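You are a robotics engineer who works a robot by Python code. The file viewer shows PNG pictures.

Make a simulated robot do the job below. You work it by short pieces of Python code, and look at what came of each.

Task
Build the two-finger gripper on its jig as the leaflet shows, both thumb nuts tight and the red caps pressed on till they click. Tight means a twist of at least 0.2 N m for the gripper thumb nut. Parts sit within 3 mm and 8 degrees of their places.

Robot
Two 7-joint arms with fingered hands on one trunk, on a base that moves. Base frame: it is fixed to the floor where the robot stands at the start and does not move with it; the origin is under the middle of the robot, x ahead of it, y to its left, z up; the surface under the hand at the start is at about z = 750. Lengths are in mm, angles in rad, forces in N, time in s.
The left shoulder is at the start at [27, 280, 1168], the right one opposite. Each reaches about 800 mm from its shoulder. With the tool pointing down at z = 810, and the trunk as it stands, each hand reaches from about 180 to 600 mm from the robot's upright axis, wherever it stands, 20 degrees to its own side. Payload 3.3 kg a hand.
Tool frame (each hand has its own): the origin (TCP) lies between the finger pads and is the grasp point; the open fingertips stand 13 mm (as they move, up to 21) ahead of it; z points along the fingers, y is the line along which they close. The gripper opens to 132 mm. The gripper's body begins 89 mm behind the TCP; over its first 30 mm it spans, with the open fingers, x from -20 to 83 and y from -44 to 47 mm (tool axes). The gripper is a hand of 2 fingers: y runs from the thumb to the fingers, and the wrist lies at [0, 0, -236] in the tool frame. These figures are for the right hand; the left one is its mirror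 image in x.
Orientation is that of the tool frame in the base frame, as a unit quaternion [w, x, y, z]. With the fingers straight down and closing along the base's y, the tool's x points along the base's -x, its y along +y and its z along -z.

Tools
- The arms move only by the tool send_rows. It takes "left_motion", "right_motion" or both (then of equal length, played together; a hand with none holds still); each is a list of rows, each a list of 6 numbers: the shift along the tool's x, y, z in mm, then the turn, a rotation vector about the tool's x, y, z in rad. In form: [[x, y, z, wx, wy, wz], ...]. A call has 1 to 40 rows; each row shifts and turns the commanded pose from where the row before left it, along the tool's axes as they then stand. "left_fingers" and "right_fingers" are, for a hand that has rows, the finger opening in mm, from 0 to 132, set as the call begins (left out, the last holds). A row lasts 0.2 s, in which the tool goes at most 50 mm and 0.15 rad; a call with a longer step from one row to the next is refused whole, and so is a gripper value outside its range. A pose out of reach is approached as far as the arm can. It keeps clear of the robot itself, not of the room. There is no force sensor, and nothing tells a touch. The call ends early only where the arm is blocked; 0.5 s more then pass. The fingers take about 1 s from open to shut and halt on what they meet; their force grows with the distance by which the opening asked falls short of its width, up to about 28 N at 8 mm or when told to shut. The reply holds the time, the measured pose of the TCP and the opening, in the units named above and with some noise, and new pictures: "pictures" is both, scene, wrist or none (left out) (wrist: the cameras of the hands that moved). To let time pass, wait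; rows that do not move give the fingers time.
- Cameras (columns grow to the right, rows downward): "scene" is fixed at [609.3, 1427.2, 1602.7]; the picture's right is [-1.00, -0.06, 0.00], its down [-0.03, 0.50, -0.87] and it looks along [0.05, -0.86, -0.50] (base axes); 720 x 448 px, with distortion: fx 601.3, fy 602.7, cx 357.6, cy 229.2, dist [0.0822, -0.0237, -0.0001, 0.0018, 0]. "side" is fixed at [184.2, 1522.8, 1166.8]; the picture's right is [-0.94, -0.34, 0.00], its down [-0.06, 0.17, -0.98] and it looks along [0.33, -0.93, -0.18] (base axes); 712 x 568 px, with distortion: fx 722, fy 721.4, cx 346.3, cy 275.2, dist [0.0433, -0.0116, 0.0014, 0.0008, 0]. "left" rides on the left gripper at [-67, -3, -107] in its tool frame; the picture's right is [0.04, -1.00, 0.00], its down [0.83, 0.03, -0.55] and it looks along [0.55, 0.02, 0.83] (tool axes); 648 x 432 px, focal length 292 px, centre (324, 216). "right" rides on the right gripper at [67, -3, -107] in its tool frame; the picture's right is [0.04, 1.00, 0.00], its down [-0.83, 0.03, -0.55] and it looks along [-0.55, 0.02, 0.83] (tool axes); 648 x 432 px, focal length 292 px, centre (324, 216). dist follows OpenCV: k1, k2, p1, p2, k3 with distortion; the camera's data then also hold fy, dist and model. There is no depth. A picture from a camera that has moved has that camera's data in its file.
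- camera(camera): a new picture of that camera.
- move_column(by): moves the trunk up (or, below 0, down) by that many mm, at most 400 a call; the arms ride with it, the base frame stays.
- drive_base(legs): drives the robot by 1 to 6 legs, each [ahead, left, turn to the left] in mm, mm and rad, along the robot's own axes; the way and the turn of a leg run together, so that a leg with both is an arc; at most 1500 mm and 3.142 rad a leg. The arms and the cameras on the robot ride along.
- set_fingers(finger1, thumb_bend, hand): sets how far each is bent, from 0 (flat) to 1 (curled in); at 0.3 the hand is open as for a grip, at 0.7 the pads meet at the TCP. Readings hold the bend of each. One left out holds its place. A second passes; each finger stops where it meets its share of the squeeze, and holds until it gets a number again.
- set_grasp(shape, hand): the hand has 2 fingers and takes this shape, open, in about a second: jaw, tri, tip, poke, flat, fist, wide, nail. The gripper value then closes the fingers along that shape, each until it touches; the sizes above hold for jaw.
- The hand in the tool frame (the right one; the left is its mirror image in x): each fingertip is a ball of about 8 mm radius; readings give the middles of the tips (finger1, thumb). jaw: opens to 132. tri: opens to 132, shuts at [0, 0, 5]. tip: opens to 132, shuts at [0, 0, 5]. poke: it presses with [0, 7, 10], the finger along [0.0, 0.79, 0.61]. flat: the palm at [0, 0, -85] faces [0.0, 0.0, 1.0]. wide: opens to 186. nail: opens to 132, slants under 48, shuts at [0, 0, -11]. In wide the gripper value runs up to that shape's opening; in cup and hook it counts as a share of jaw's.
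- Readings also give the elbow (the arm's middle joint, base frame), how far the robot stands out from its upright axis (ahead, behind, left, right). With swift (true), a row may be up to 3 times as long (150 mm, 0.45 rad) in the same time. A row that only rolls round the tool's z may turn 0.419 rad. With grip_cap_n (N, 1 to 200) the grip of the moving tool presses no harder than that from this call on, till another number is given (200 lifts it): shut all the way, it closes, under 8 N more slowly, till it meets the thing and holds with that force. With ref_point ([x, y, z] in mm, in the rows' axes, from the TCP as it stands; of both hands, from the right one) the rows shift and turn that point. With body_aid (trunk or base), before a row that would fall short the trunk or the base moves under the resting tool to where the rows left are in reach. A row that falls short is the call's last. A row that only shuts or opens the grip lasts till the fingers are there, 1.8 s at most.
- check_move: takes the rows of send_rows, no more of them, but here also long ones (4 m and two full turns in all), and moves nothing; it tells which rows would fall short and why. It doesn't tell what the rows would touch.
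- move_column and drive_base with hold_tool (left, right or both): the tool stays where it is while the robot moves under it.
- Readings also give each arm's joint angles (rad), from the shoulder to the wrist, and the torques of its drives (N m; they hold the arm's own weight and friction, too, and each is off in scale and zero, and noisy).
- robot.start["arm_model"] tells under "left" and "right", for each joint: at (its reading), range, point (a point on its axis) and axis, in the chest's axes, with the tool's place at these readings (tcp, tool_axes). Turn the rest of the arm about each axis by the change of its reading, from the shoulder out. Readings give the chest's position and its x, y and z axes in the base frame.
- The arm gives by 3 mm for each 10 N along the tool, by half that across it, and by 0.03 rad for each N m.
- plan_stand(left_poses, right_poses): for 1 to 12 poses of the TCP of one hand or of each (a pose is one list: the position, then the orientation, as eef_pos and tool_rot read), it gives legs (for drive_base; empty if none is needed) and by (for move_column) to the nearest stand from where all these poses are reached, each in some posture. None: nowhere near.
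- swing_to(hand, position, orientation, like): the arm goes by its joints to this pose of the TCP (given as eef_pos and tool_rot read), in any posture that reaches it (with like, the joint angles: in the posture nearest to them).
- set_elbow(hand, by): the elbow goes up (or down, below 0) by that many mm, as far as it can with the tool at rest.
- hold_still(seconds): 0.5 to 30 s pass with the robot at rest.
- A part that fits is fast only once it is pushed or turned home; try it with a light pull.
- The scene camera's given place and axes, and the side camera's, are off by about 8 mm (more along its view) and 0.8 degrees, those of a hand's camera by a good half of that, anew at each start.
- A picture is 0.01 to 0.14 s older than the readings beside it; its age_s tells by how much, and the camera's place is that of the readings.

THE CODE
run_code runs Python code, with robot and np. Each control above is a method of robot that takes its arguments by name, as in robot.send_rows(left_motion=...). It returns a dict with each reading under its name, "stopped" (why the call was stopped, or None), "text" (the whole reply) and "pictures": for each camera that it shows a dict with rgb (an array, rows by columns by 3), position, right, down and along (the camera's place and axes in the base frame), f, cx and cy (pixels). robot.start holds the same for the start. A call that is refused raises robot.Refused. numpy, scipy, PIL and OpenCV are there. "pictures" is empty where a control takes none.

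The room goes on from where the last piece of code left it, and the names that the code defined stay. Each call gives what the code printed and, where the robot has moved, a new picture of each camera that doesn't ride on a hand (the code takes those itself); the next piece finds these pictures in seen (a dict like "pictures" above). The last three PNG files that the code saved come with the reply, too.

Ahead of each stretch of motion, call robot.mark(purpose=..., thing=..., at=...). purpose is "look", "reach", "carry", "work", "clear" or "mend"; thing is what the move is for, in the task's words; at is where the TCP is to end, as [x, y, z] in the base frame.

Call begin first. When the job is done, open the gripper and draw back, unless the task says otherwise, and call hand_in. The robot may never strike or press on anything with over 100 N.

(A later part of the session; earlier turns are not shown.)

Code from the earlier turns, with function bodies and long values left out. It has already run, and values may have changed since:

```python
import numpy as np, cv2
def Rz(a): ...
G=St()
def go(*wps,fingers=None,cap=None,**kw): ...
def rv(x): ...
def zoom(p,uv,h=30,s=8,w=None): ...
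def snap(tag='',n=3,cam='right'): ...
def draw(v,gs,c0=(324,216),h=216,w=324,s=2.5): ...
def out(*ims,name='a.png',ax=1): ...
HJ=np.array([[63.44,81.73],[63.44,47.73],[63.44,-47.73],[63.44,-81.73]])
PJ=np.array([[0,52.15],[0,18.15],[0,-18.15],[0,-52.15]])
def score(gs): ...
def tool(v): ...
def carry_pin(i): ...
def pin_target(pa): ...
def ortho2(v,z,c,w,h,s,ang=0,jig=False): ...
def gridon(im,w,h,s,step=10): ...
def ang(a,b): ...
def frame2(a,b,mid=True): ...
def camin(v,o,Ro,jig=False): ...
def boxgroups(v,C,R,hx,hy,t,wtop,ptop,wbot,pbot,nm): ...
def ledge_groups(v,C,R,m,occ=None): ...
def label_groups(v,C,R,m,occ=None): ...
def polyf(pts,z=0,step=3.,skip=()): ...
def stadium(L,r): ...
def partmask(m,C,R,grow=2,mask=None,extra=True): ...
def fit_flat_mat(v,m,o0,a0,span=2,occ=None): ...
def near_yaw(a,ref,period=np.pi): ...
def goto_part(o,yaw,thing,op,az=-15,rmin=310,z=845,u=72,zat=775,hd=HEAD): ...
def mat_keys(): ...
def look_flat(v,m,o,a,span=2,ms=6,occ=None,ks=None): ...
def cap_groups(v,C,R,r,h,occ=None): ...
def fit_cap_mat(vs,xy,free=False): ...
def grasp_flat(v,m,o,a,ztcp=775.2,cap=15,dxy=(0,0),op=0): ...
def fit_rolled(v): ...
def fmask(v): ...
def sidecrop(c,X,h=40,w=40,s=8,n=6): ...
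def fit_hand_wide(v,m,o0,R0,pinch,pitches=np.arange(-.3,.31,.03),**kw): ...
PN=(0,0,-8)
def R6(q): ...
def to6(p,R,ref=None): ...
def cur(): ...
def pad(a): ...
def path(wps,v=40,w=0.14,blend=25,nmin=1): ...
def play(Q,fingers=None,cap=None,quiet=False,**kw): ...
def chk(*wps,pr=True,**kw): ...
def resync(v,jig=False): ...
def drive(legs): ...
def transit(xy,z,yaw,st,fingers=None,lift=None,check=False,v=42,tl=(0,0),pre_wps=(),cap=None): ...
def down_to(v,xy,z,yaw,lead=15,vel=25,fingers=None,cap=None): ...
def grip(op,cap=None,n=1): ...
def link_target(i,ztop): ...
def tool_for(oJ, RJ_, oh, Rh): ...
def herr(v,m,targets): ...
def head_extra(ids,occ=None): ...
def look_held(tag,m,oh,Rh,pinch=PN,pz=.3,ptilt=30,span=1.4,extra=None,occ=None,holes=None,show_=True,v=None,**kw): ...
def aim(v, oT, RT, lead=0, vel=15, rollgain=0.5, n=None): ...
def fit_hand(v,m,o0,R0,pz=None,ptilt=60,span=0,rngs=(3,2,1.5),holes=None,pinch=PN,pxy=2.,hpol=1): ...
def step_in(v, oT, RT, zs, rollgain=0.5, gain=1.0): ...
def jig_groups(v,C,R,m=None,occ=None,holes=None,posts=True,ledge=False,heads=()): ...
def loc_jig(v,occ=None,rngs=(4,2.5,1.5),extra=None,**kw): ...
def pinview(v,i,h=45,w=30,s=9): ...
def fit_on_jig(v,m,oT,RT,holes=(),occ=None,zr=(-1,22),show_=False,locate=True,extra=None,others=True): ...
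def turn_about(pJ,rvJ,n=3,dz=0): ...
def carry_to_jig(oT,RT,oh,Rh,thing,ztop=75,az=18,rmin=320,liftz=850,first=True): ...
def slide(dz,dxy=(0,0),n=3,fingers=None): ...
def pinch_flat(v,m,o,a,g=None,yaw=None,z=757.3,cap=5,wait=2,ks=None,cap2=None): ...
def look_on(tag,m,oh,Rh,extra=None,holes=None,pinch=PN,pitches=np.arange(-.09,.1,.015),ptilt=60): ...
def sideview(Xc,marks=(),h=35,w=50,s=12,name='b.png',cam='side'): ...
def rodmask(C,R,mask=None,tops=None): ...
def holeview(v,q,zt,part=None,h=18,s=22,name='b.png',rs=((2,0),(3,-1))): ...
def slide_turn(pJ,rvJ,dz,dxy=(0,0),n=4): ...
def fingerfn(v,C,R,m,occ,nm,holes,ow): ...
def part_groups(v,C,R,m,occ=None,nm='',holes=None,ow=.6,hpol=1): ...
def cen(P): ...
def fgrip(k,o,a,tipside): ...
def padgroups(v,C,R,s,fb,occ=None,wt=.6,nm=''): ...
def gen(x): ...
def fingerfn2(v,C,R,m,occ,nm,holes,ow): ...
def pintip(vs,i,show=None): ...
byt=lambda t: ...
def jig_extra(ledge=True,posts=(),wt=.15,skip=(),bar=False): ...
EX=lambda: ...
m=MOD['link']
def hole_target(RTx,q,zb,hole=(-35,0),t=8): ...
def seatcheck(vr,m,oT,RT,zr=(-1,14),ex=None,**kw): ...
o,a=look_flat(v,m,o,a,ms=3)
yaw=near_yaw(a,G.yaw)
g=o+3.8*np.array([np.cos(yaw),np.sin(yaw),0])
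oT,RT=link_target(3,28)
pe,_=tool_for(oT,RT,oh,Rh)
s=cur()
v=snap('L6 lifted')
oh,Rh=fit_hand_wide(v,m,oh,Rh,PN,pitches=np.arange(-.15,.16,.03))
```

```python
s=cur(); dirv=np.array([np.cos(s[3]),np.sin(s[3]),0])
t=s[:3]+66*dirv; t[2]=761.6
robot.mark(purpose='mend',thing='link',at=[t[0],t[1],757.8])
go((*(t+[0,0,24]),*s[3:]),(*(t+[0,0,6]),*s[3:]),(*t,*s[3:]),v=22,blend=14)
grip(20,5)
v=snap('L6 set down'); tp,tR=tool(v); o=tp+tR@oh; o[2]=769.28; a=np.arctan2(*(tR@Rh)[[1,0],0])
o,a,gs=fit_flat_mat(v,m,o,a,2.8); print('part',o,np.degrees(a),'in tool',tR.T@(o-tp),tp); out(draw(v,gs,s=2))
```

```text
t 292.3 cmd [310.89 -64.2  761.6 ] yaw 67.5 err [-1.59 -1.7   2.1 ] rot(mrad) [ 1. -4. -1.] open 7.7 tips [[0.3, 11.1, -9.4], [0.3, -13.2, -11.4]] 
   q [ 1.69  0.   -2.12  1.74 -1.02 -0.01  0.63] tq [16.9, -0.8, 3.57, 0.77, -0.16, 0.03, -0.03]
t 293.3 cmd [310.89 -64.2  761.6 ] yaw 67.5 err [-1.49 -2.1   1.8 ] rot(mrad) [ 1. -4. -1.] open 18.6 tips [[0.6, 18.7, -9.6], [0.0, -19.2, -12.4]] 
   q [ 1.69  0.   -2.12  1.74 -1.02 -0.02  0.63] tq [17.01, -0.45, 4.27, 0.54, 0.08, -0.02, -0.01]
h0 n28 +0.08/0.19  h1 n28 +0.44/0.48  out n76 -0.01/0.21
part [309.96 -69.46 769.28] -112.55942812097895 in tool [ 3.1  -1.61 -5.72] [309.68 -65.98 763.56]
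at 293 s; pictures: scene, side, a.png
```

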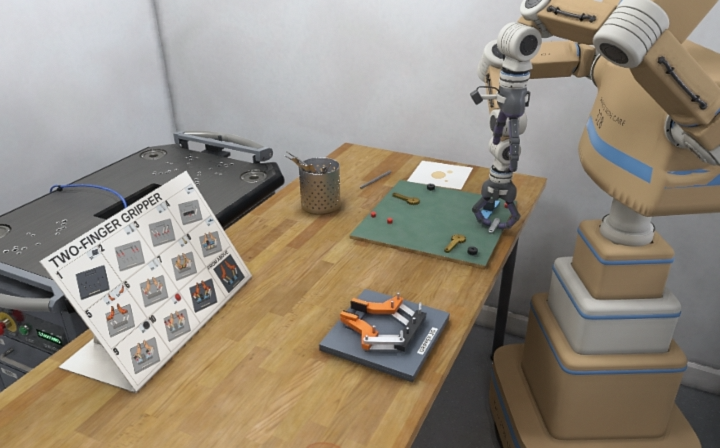

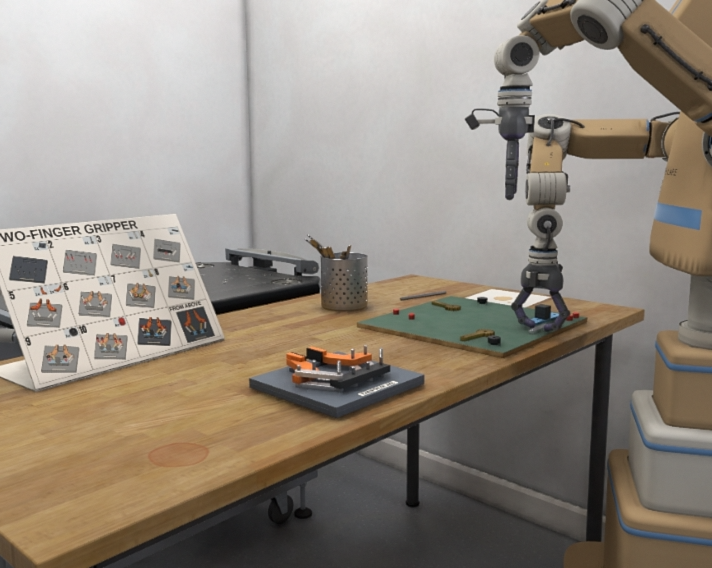

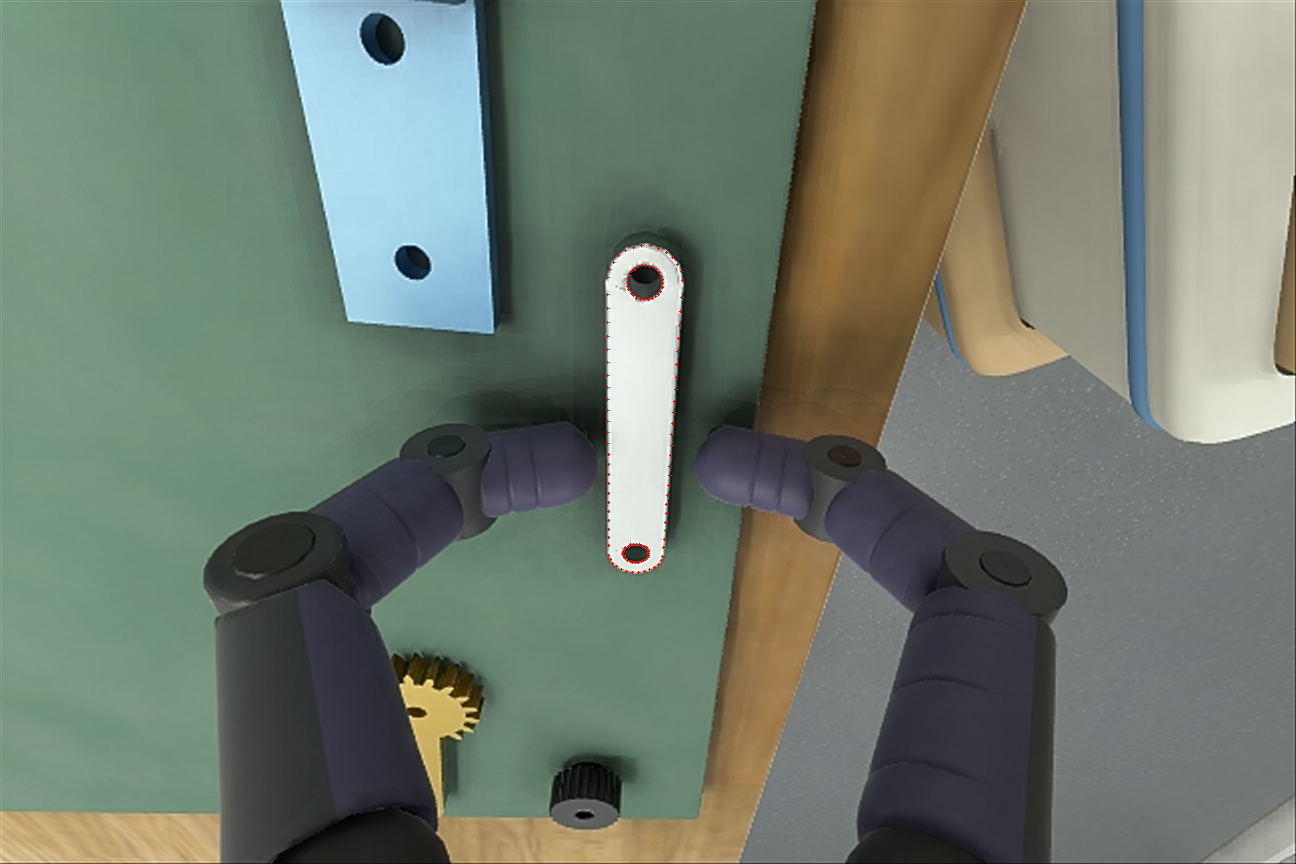

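```python
yaw=near_yaw(a,G.yaw); g=o-1.0*np.array([np.cos(yaw),np.sin(yaw),0])
resync(v); s=cur(); t=np.r_[g[:2],757.0,yaw,0,0]
play([np.r_[t[:2],s[2]+(t[2]-s[2])*k,t[3:]] for k in (.1,.6,1)],quiet=True)
grip(0,5); grip(0,10,3)
vg=snap('gripped'); o,a,gs=fit_flat_mat(vg,m,o,a,2.1); tp,tR=tool(vg); oh,Rh=tR.T@(o-tp),tR.T@Rz(a); print(tp,oh,Rh); out(draw(vg,gs,s=2))
```

```text
t 295.3 cmd [309.58 -70.39 757.  ] yaw 67.4 err [ 2.12 -0.11  0.  ] rot(mrad) [ 0.  0. -1.] open 15.1 tips [[-0.1, 12.5, -13.2], [0.0, -15.2, -13.0]] 
   q [ 1.67  0.01 -2.13  1.73 -1.01 -0.02  0.61] tq [12.95, -0.86, 3.74, 1.66, 0.37, 0.49, 0.02]
t 296.1 cmd [309.58 -70.39 757.  ] yaw 67.4 err [ 1.92 -0.11  0.3 ] rot(mrad) [-3.  1. -1.] open 11.9 tips [[0.3, 11.8, -12.4], [0.2, -14.5, -13.2]] 
   q [ 1.67  0.01 -2.13  1.73 -1.01 -0.02  0.61] tq [13.61, -1.31, 3.7, 1.46, 0.44, 0.55, 0.04]
h0 n28 +0.03/0.11  h1 n28 +0.43/0.36  out n61 -0.04/0.16
[311.5  -70.65 757.73] [ -0.74  -0.74 -11.55] [[ 1. -0.  0.]
 [-0. -1. -0.]
 [ 0.  0. -1.]]
at 296 s; pictures: scene, side, a.png
```

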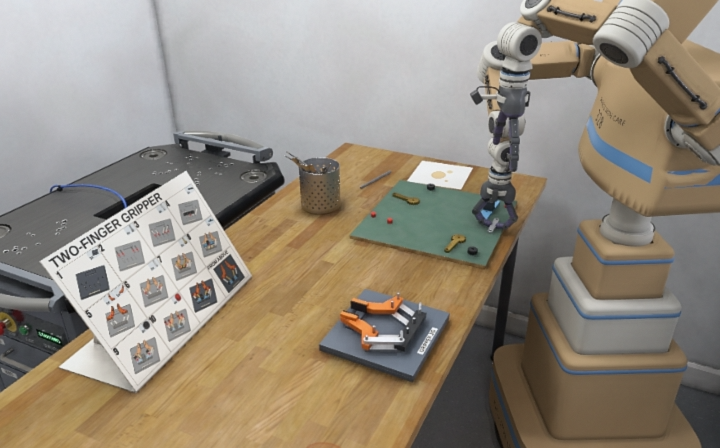

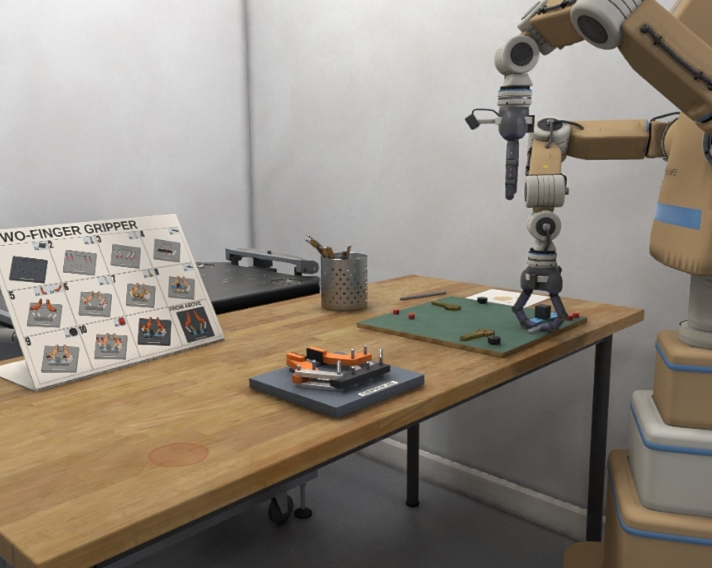

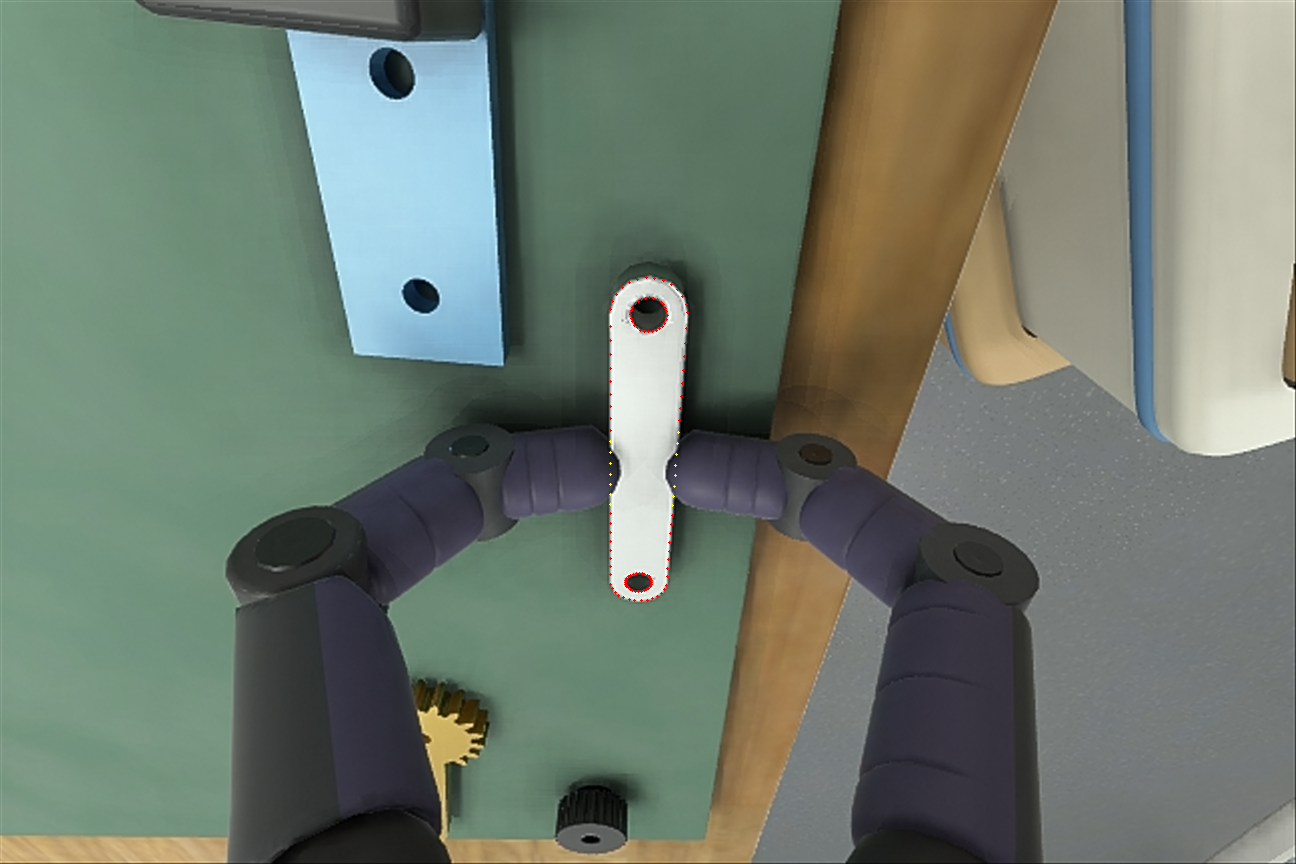

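```python
G.zp=(-10.8,.4)
oT,RT=link_target(3,28); RTp=RT@rv([0,-.035,0]); oTp=oT-.2*RT[:,0]
r=carry_to_jig(oTp,RTp,oh,Rh,'link',ztop=76)
v=snap('L6 above jig'); oh,Rh=fit_hand_wide(v,m,oh,Rh,PN,pitches=np.arange(-.09,.1,.03))
v,oh,Rh=look_held('',m,oh,Rh,extra=EX(),v=v,span=0)
E=herr(v,m,[PJ[3],HJ[3]])
```

```text
stand [233.86 361.     0.3 ] 320 30.41854493184303 q [558.26 339.44 834.48   2.3    0.     0.04]
base [239.7  362.2    0.31] None
t 302.8 cmd [564.14 341.29 834.48] yaw 131.7 err [-1.74 -4.99  0.42] rot(mrad) [1. 4. 1.] open 10.6 tips [[0.3, 11.8, -12.4], [-0.9, -13.2, -12.0]] 
   q [ 1.94  0.08 -2.09  2.06 -1.02  0.07 -0.08] tq [15.33, 0.26, 4.08, 0.38, -0.1, -0.1, 0.1]
coarse 70.70635133082004 0.0 [ 0.7   0.7  -0.01]
h0 n28 -0.14/0.15  h1 n27 +0.22/0.22  out n60 -0.06/0.13
in hand o [ -0.29  -0.21 -11.17] zp -11.16 pitch -4 roll 10 change [-0.23 -0.2   0.39] [10.4  5.9 -1.2]
h0 n28 -0.14/0.15  h1 n27 +0.22/0.22  out n60 -0.06/0.13
in hand o [ -0.29  -0.21 -11.16] zp -11.16 pitch -4 roll 10 change [-0. -0.  0.] [ 0. -0. -0.]
e-x n25 -0.03/0.07  e+x n9 -0.05/0.04  e+y n15 +0.01/0.17  e-y n40 +0.02/0.09  lab n3 +0.26/0.19  ledge n8 -0.19/0.46  pt2 n1 +0.70/0.00  pl0 n19 +0.46/0.29  pl1 n23 +0.32/1.00  pl2 n10 +0.52/0.05  bar-1 n11 +0.13/0.03  pl5 n83 +0.10/0.44  pl6 n89 -0.16/0.51  pl7 n33 +0.52/0.57
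jig fit d [ 0.55 -1.45 -0.36  5.72  3.57 -0.67] sd [0.21 0.18 0.16 0.9  0.88 0.63] 
  tcpJ [ 37.67 -70.27  65.13] tool-cmd [-1.83 -6.05  0.65] [ 7.5  4.1 -0.3]
hole bottoms - pins: [[5.72, -3.02, 67.15], [5.78, -2.82, 69.43]] tilt mrad [32. 12.]
at 303 s; pictures: scene, side, a.png
```

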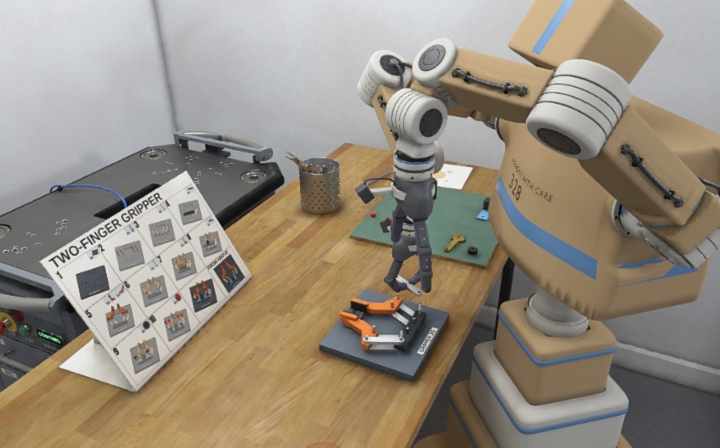

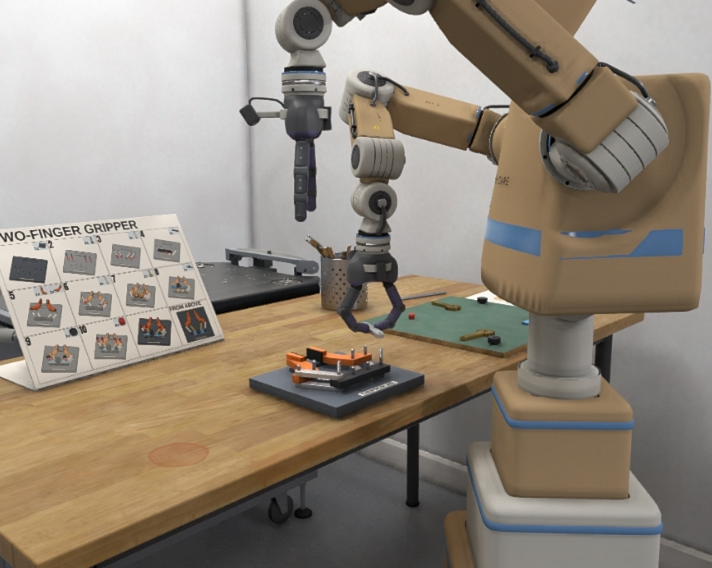

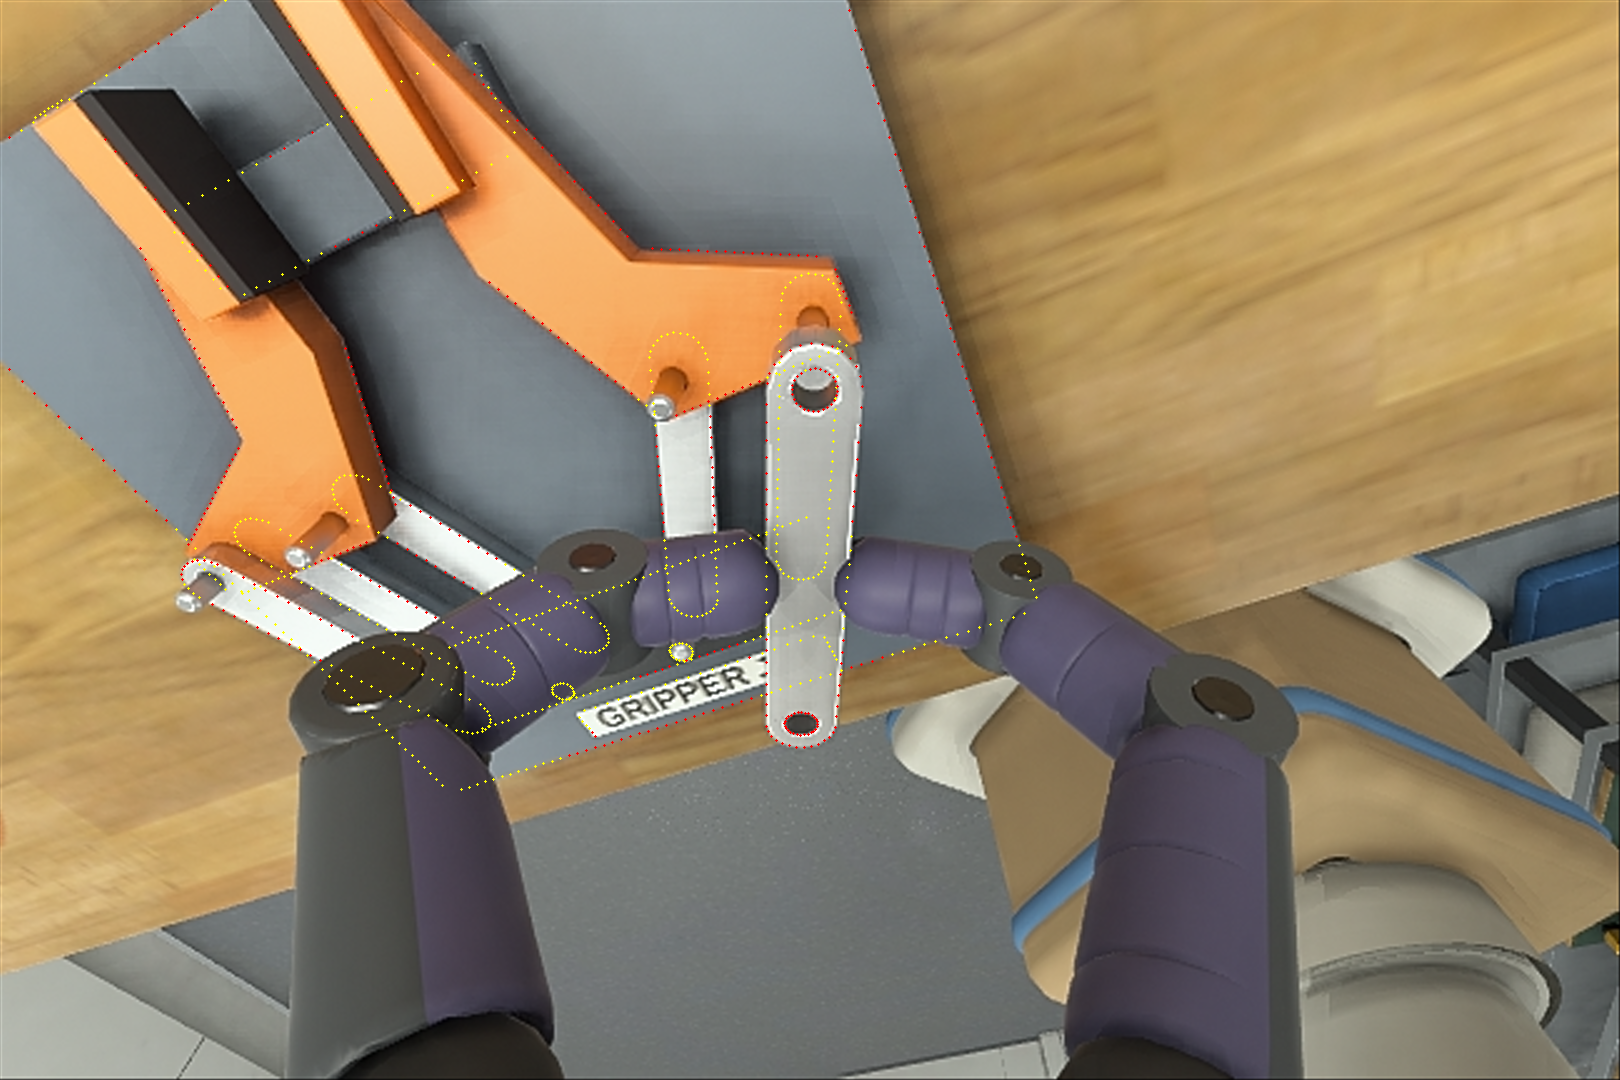

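```python
aim(v,np.r_[oTp[:2],62.5],RTp,n=3)
v,oh,Rh=look_held('L6 near',m,oh,Rh,extra=EX())
E=herr(v,m,[PJ[3],HJ[3]])
```

```text
t 304.4 cmd [558.28 340.16 821.35] yaw 131.5 err [ 0.72  4.24 -0.35] rot(mrad) [-7. -2.  4.] open 10.6 tips [[0.3, 11.8, -12.4], [-0.9, -13.2, -12.0]] 
   q [ 1.9   0.04 -2.11  2.01 -1.02  0.06 -0.08] tq [15.34, -0.74, 4.08, -0.13, -0.16, 0.0, 0.0]
h0 n28 -0.09/0.14  h1 n27 +0.22/0.24  out n60 -0.07/0.14
in hand o [ -0.27  -0.21 -11.18] zp -11.18 pitch -4 roll 8 change [ 0.02  0.   -0.01] [-2.8  0.6  0.1]
e-x n27 -0.01/0.07  e+y n9 -0.02/0.06  e-y n36 +0.00/0.10  lab n11 +0.06/0.06  ledge n8 -0.07/0.30  pt2 n13 -0.13/0.32  pl0 n22 +0.17/0.59  pl1 n23 +0.21/0.99  pl2 n11 +0.62/0.04  bar-1 n15 +0.24/0.03  pl5 n83 +0.11/0.43  pl6 n87 -0.12/0.64  pl7 n33 +0.53/0.49
jig fit d [ 1.08 -2.74 -0.07  4.07  1.63 -0.55] sd [0.18 0.15 0.13 0.81 0.82 0.66] 
  tcpJ [ 31.61 -65.95  51.56] tool-cmd [0.19 1.45 0.21] [-1.8 -2.6  3. ]
hole bottoms - pins: [[-0.32, 1.29, 53.37], [-0.29, 1.49, 56.08]] tilt mrad [39.  4.]
at 304 s; pictures: scene, side, a.png
```

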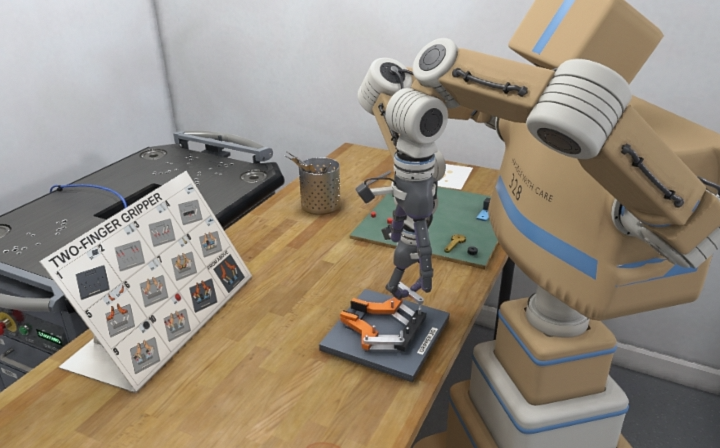

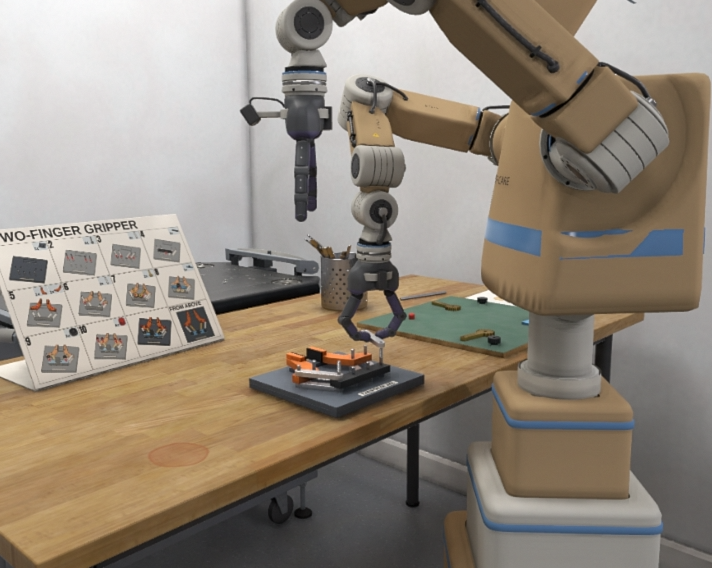

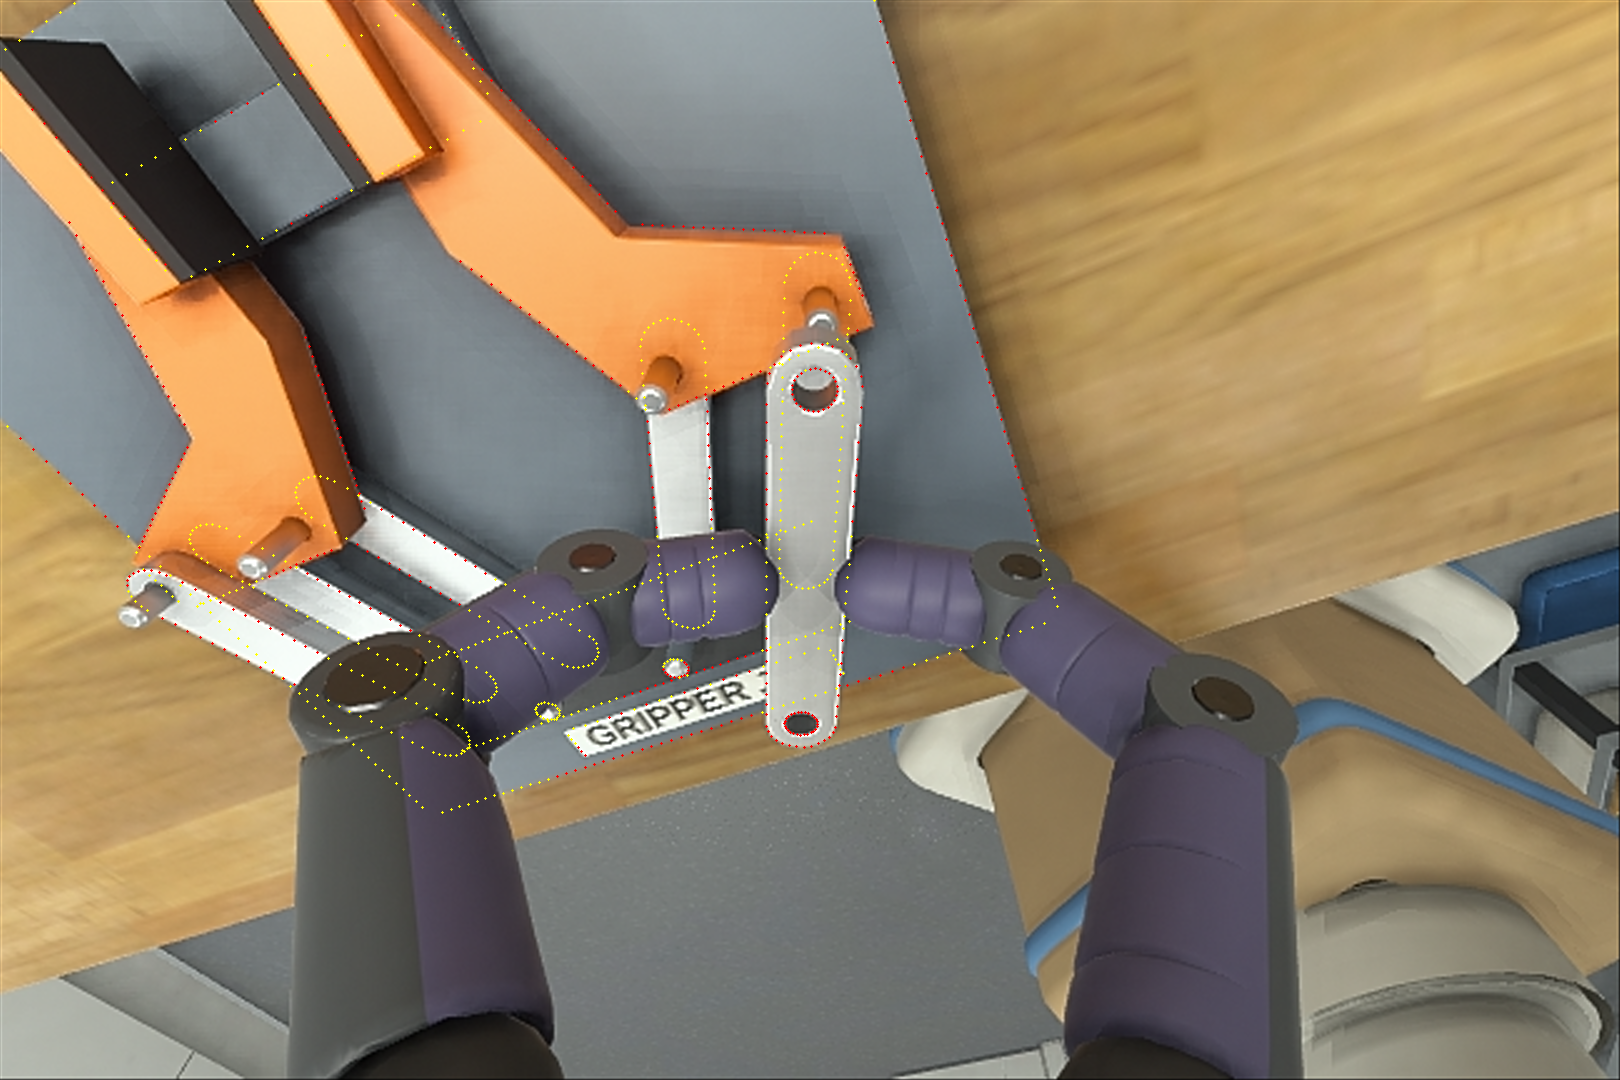

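```python
resync(v,True); slide(-2.0,-.9*E[0,:2],n=2)
v,oh,Rh=look_held('L6 near2',m,oh,Rh,extra=EX(),show_=False)
E=herr(v,m,[PJ[3],HJ[3]])
```

```text
t 305.2 cmd [558.27 340.43 819.56] yaw 131.6 err [ 0.13 -0.53 -0.06] rot(mrad) [-8. -1.  1.] open 10.7 tips [[0.3, 11.8, -12.4], [-0.9, -13.2, -12.0]] 
   q [ 1.9   0.04 -2.11  2.02 -1.02  0.05 -0.08] tq [15.24, 0.1, 3.74, 0.38, 0.01, -0.12, -0.03]
h0 n28 -0.10/0.17  h1 n28 +0.33/0.29  out n61 -0.07/0.25
in hand o [ -0.27  -0.44 -11.09] zp -11.09 pitch -4 roll 5 change [-0.   -0.22  0.08] [-2.8 -0.4  0.1]
e-x n29 -0.02/0.08  e+x n2 -0.04/0.00  e+y n9 +0.01/0.05  e-y n37 -0.01/0.09  lab n3 +0.61/0.00  ledge n7 +0.03/0.30  pt2 n17 -0.46/0.32  pl0 n21 +0.51/0.32  pl1 n20 -0.02/0.85  pl2 n9 +0.62/0.12  bar-1 n16 +0.24/0.05  pl5 n82 +0.08/0.41  pl6 n86 -0.07/0.63  pl7 n34 +0.44/0.68
jig fit d [ 0.62 -1.53 -0.26  5.3   3.32 -0.96] sd [0.18 0.15 0.13 0.8  0.8  0.63] 
  tcpJ [ 32.45 -68.06  49.95] tool-cmd [ 0.13 -1.09  0.39] [-0.8  0.5  0.8]
hole bottoms - pins: [[0.6, -0.65, 51.68], [0.65, -0.41, 54.38]] tilt mrad [39.  0.]
at 305 s; pictures: scene, side
```

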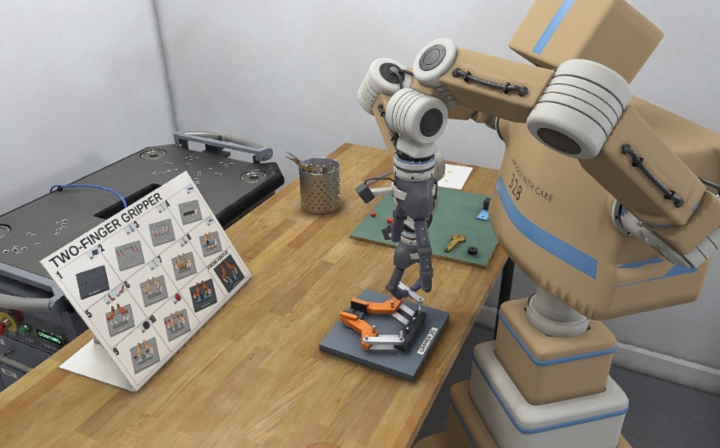

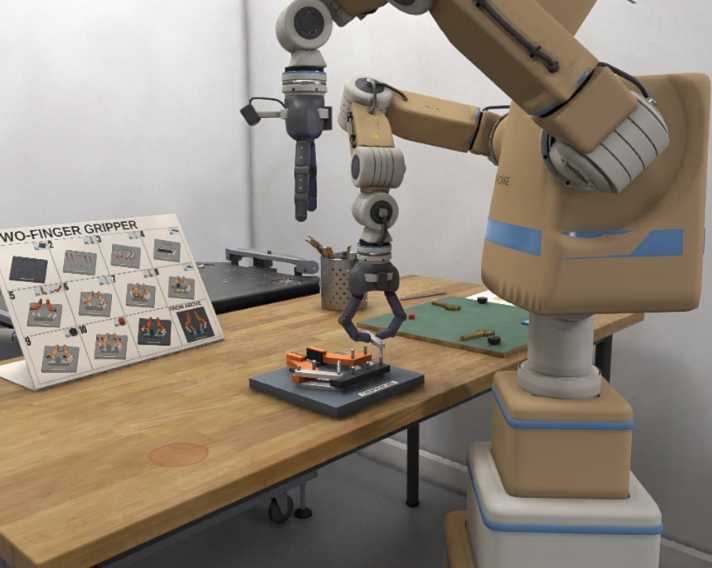

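```python
resync(v,True); slide(-4.5,-.6*E[0,:2],n=3)
v,oh,Rh=look_on('L6 enter',m,oh,Rh,extra=EX(),holes=[1])
E=herr(v,m,[PJ[3],HJ[3]])
```

```text
t 306.2 cmd [558.23 339.84 815.45] yaw 131.7 err [ 0.67  2.66 -1.25] rot(mrad) [-8.  1.  0.] open 10.7 tips [[0.3, 11.8, -12.4], [-0.9, -13.2, -12.0]] 
   q [ 1.88  0.04 -2.12  2.01 -1.02  0.04 -0.09] tq [15.26, -0.43, 4.41, -0.1, 0.3, -0.12, -0.05]
coarse 78.30225267020577 -0.045 [ 0.    0.   -1.34]
h1 n28 +0.24/0.21  out n62 -0.08/0.19
in hand o [ -0.12  -0.46 -11.13] zp -11.12 pitch 37 roll 10 change [ 0.02 -0.04 -0.02] [5.6 4.2 4.2]
h1 n28 +0.24/0.21  out n62 -0.08/0.19
in hand o [ -0.12  -0.46 -11.13] zp -11.12 pitch 37 roll 10 change [ 0. -0. -0.] [0. 0. 0.]
e-x n30 -0.03/0.07  e+x n1 -0.17/0.00  e+y n7 +0.01/0.08  e-y n35 +0.02/0.07  lab n3 +0.60/0.09  ledge n7 -0.04/0.19  pt2 n20 -0.37/0.50  pl0 n21 +0.50/0.31  pl1 n19 -0.46/0.31  pl2 n8 +0.65/0.06  bar-1 n17 +0.22/0.07  pl5 n81 +0.13/0.33  pl6 n86 -0.09/0.61  pl7 n34 +0.27/0.70
jig fit d [ 0.83 -2.92  0.06  5.89  3.05 -0.07] sd [0.17 0.14 0.12 0.78 0.79 0.65] 
  tcpJ [ 32.24 -67.32  44.89] tool-cmd [ 0.28  0.27 -0.56] [-0.6  0.8 -0.2]
hole bottoms - pins: [[0.1, -0.05, 48.08], [0.46, 0.74, 47.93]] tilt mrad [-2.  5.]
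at 306 s; pictures: scene, side, a.png
```

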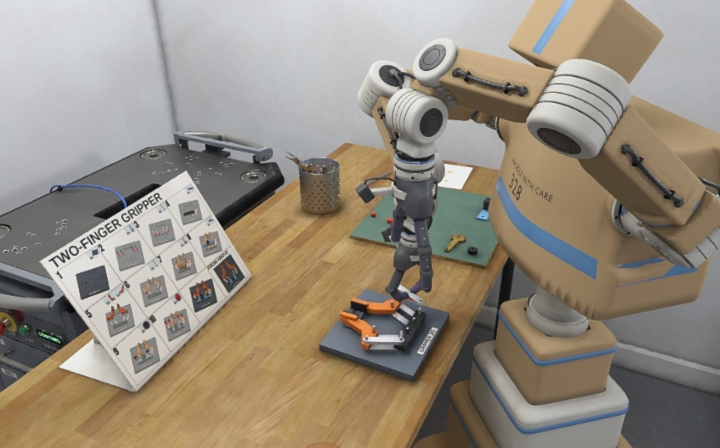

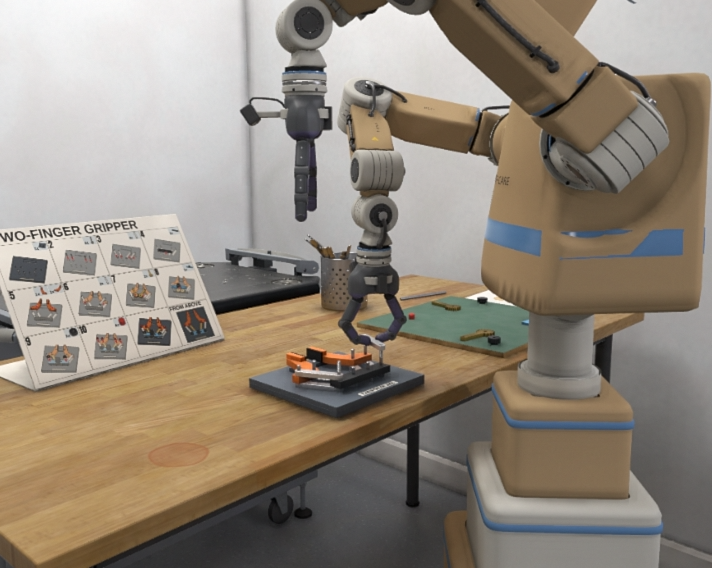

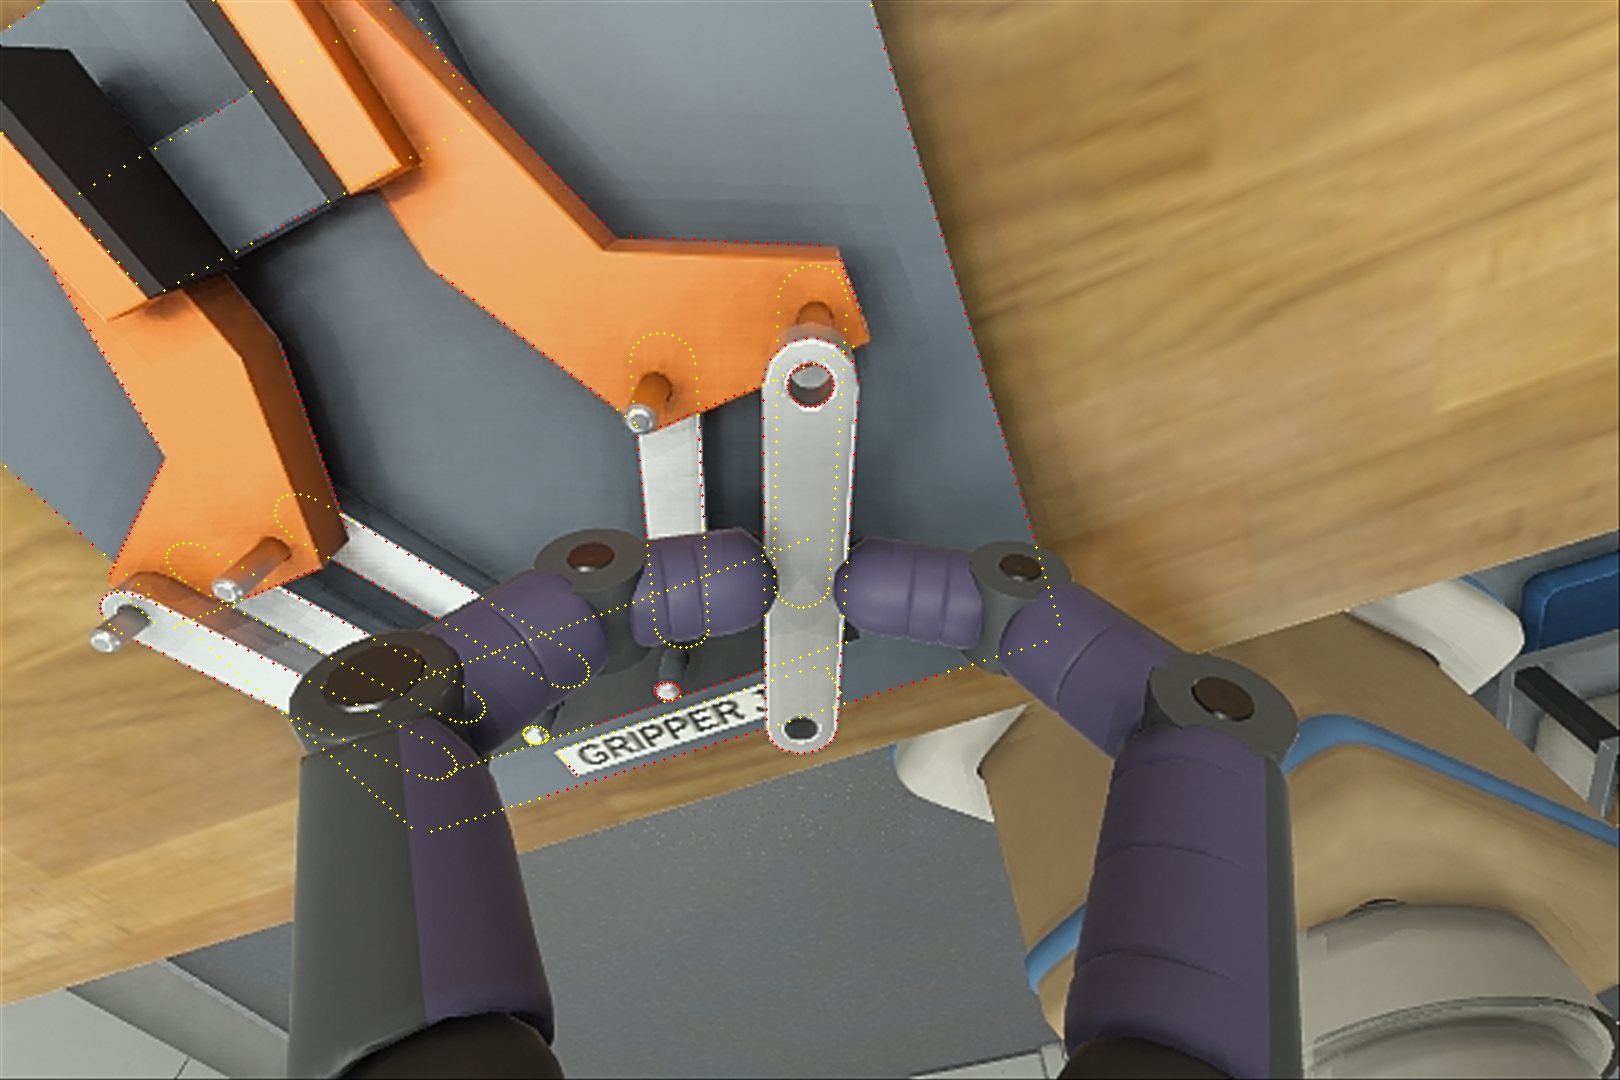

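```python
resync(v,True); slide(-8.5,(-.15,-.3),n=4)
v,oh,Rh=look_on('L6 slide',m,oh,Rh,extra=EX(),holes=[1],pitches=np.arange(-.06,.13,.015))
E=herr(v,m,[PJ[3],HJ[3]])
```

```text
t 307.3 cmd [558.25 339.89 806.39] yaw 131.7 err [0.55 1.81 0.01] rot(mrad) [-4. -1.  1.] open 10.9 tips [[0.3, 11.8, -12.4], [-0.1, -14.2, -11.6]] 
   q [ 1.86  0.03 -2.13  2.   -1.01  0.02 -0.09] tq [14.58, -0.64, 4.57, 0.76, 0.65, -0.07, 0.1]
coarse 74.60061685225642 0.0 [0.   0.   1.32]
h1 n28 +0.22/0.15  out n63 -0.09/0.23
in hand o [  0.04  -0.5  -11.15] zp -11.15 pitch 42 roll 6 change [ 0.14 -0.03 -0.02] [-3.9 -5.7 -1.7]
h1 n28 +0.22/0.15  out n63 -0.09/0.23
in hand o [  0.04  -0.5  -11.15] zp -11.15 pitch 42 roll 6 change [-0.  0. -0.] [-0. -0. -0.]
e-x n32 -0.04/0.10  e+y n5 -0.06/0.04  e-y n33 +0.00/0.08  lab n5 +0.64/0.02  ledge n8 -0.09/0.24  pt2 n16 -0.24/0.32  pl0 n19 +0.52/0.26  pl1 n15 +0.29/0.93  pl2 n7 +0.67/0.11  bar-1 n20 +0.24/0.07  pl5 n74 +0.06/0.34  pl6 n87 -0.14/0.63  pl7 n34 +0.23/0.67
jig fit d [ 0.18 -2.65 -0.25  4.04  3.19 -1.07] sd [0.17 0.14 0.12 0.77 0.78 0.66] 
  tcpJ [ 31.72 -67.91  36.78] tool-cmd [-0.46 -0.12  0.39] [ 0.4 -0.3 -0.1]
hole bottoms - pins: [[-0.14, -0.3, 40.2], [-0.12, -0.26, 39.65]] tilt mrad [-8.  2.]
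at 307 s; pictures: scene, side, a.png
```

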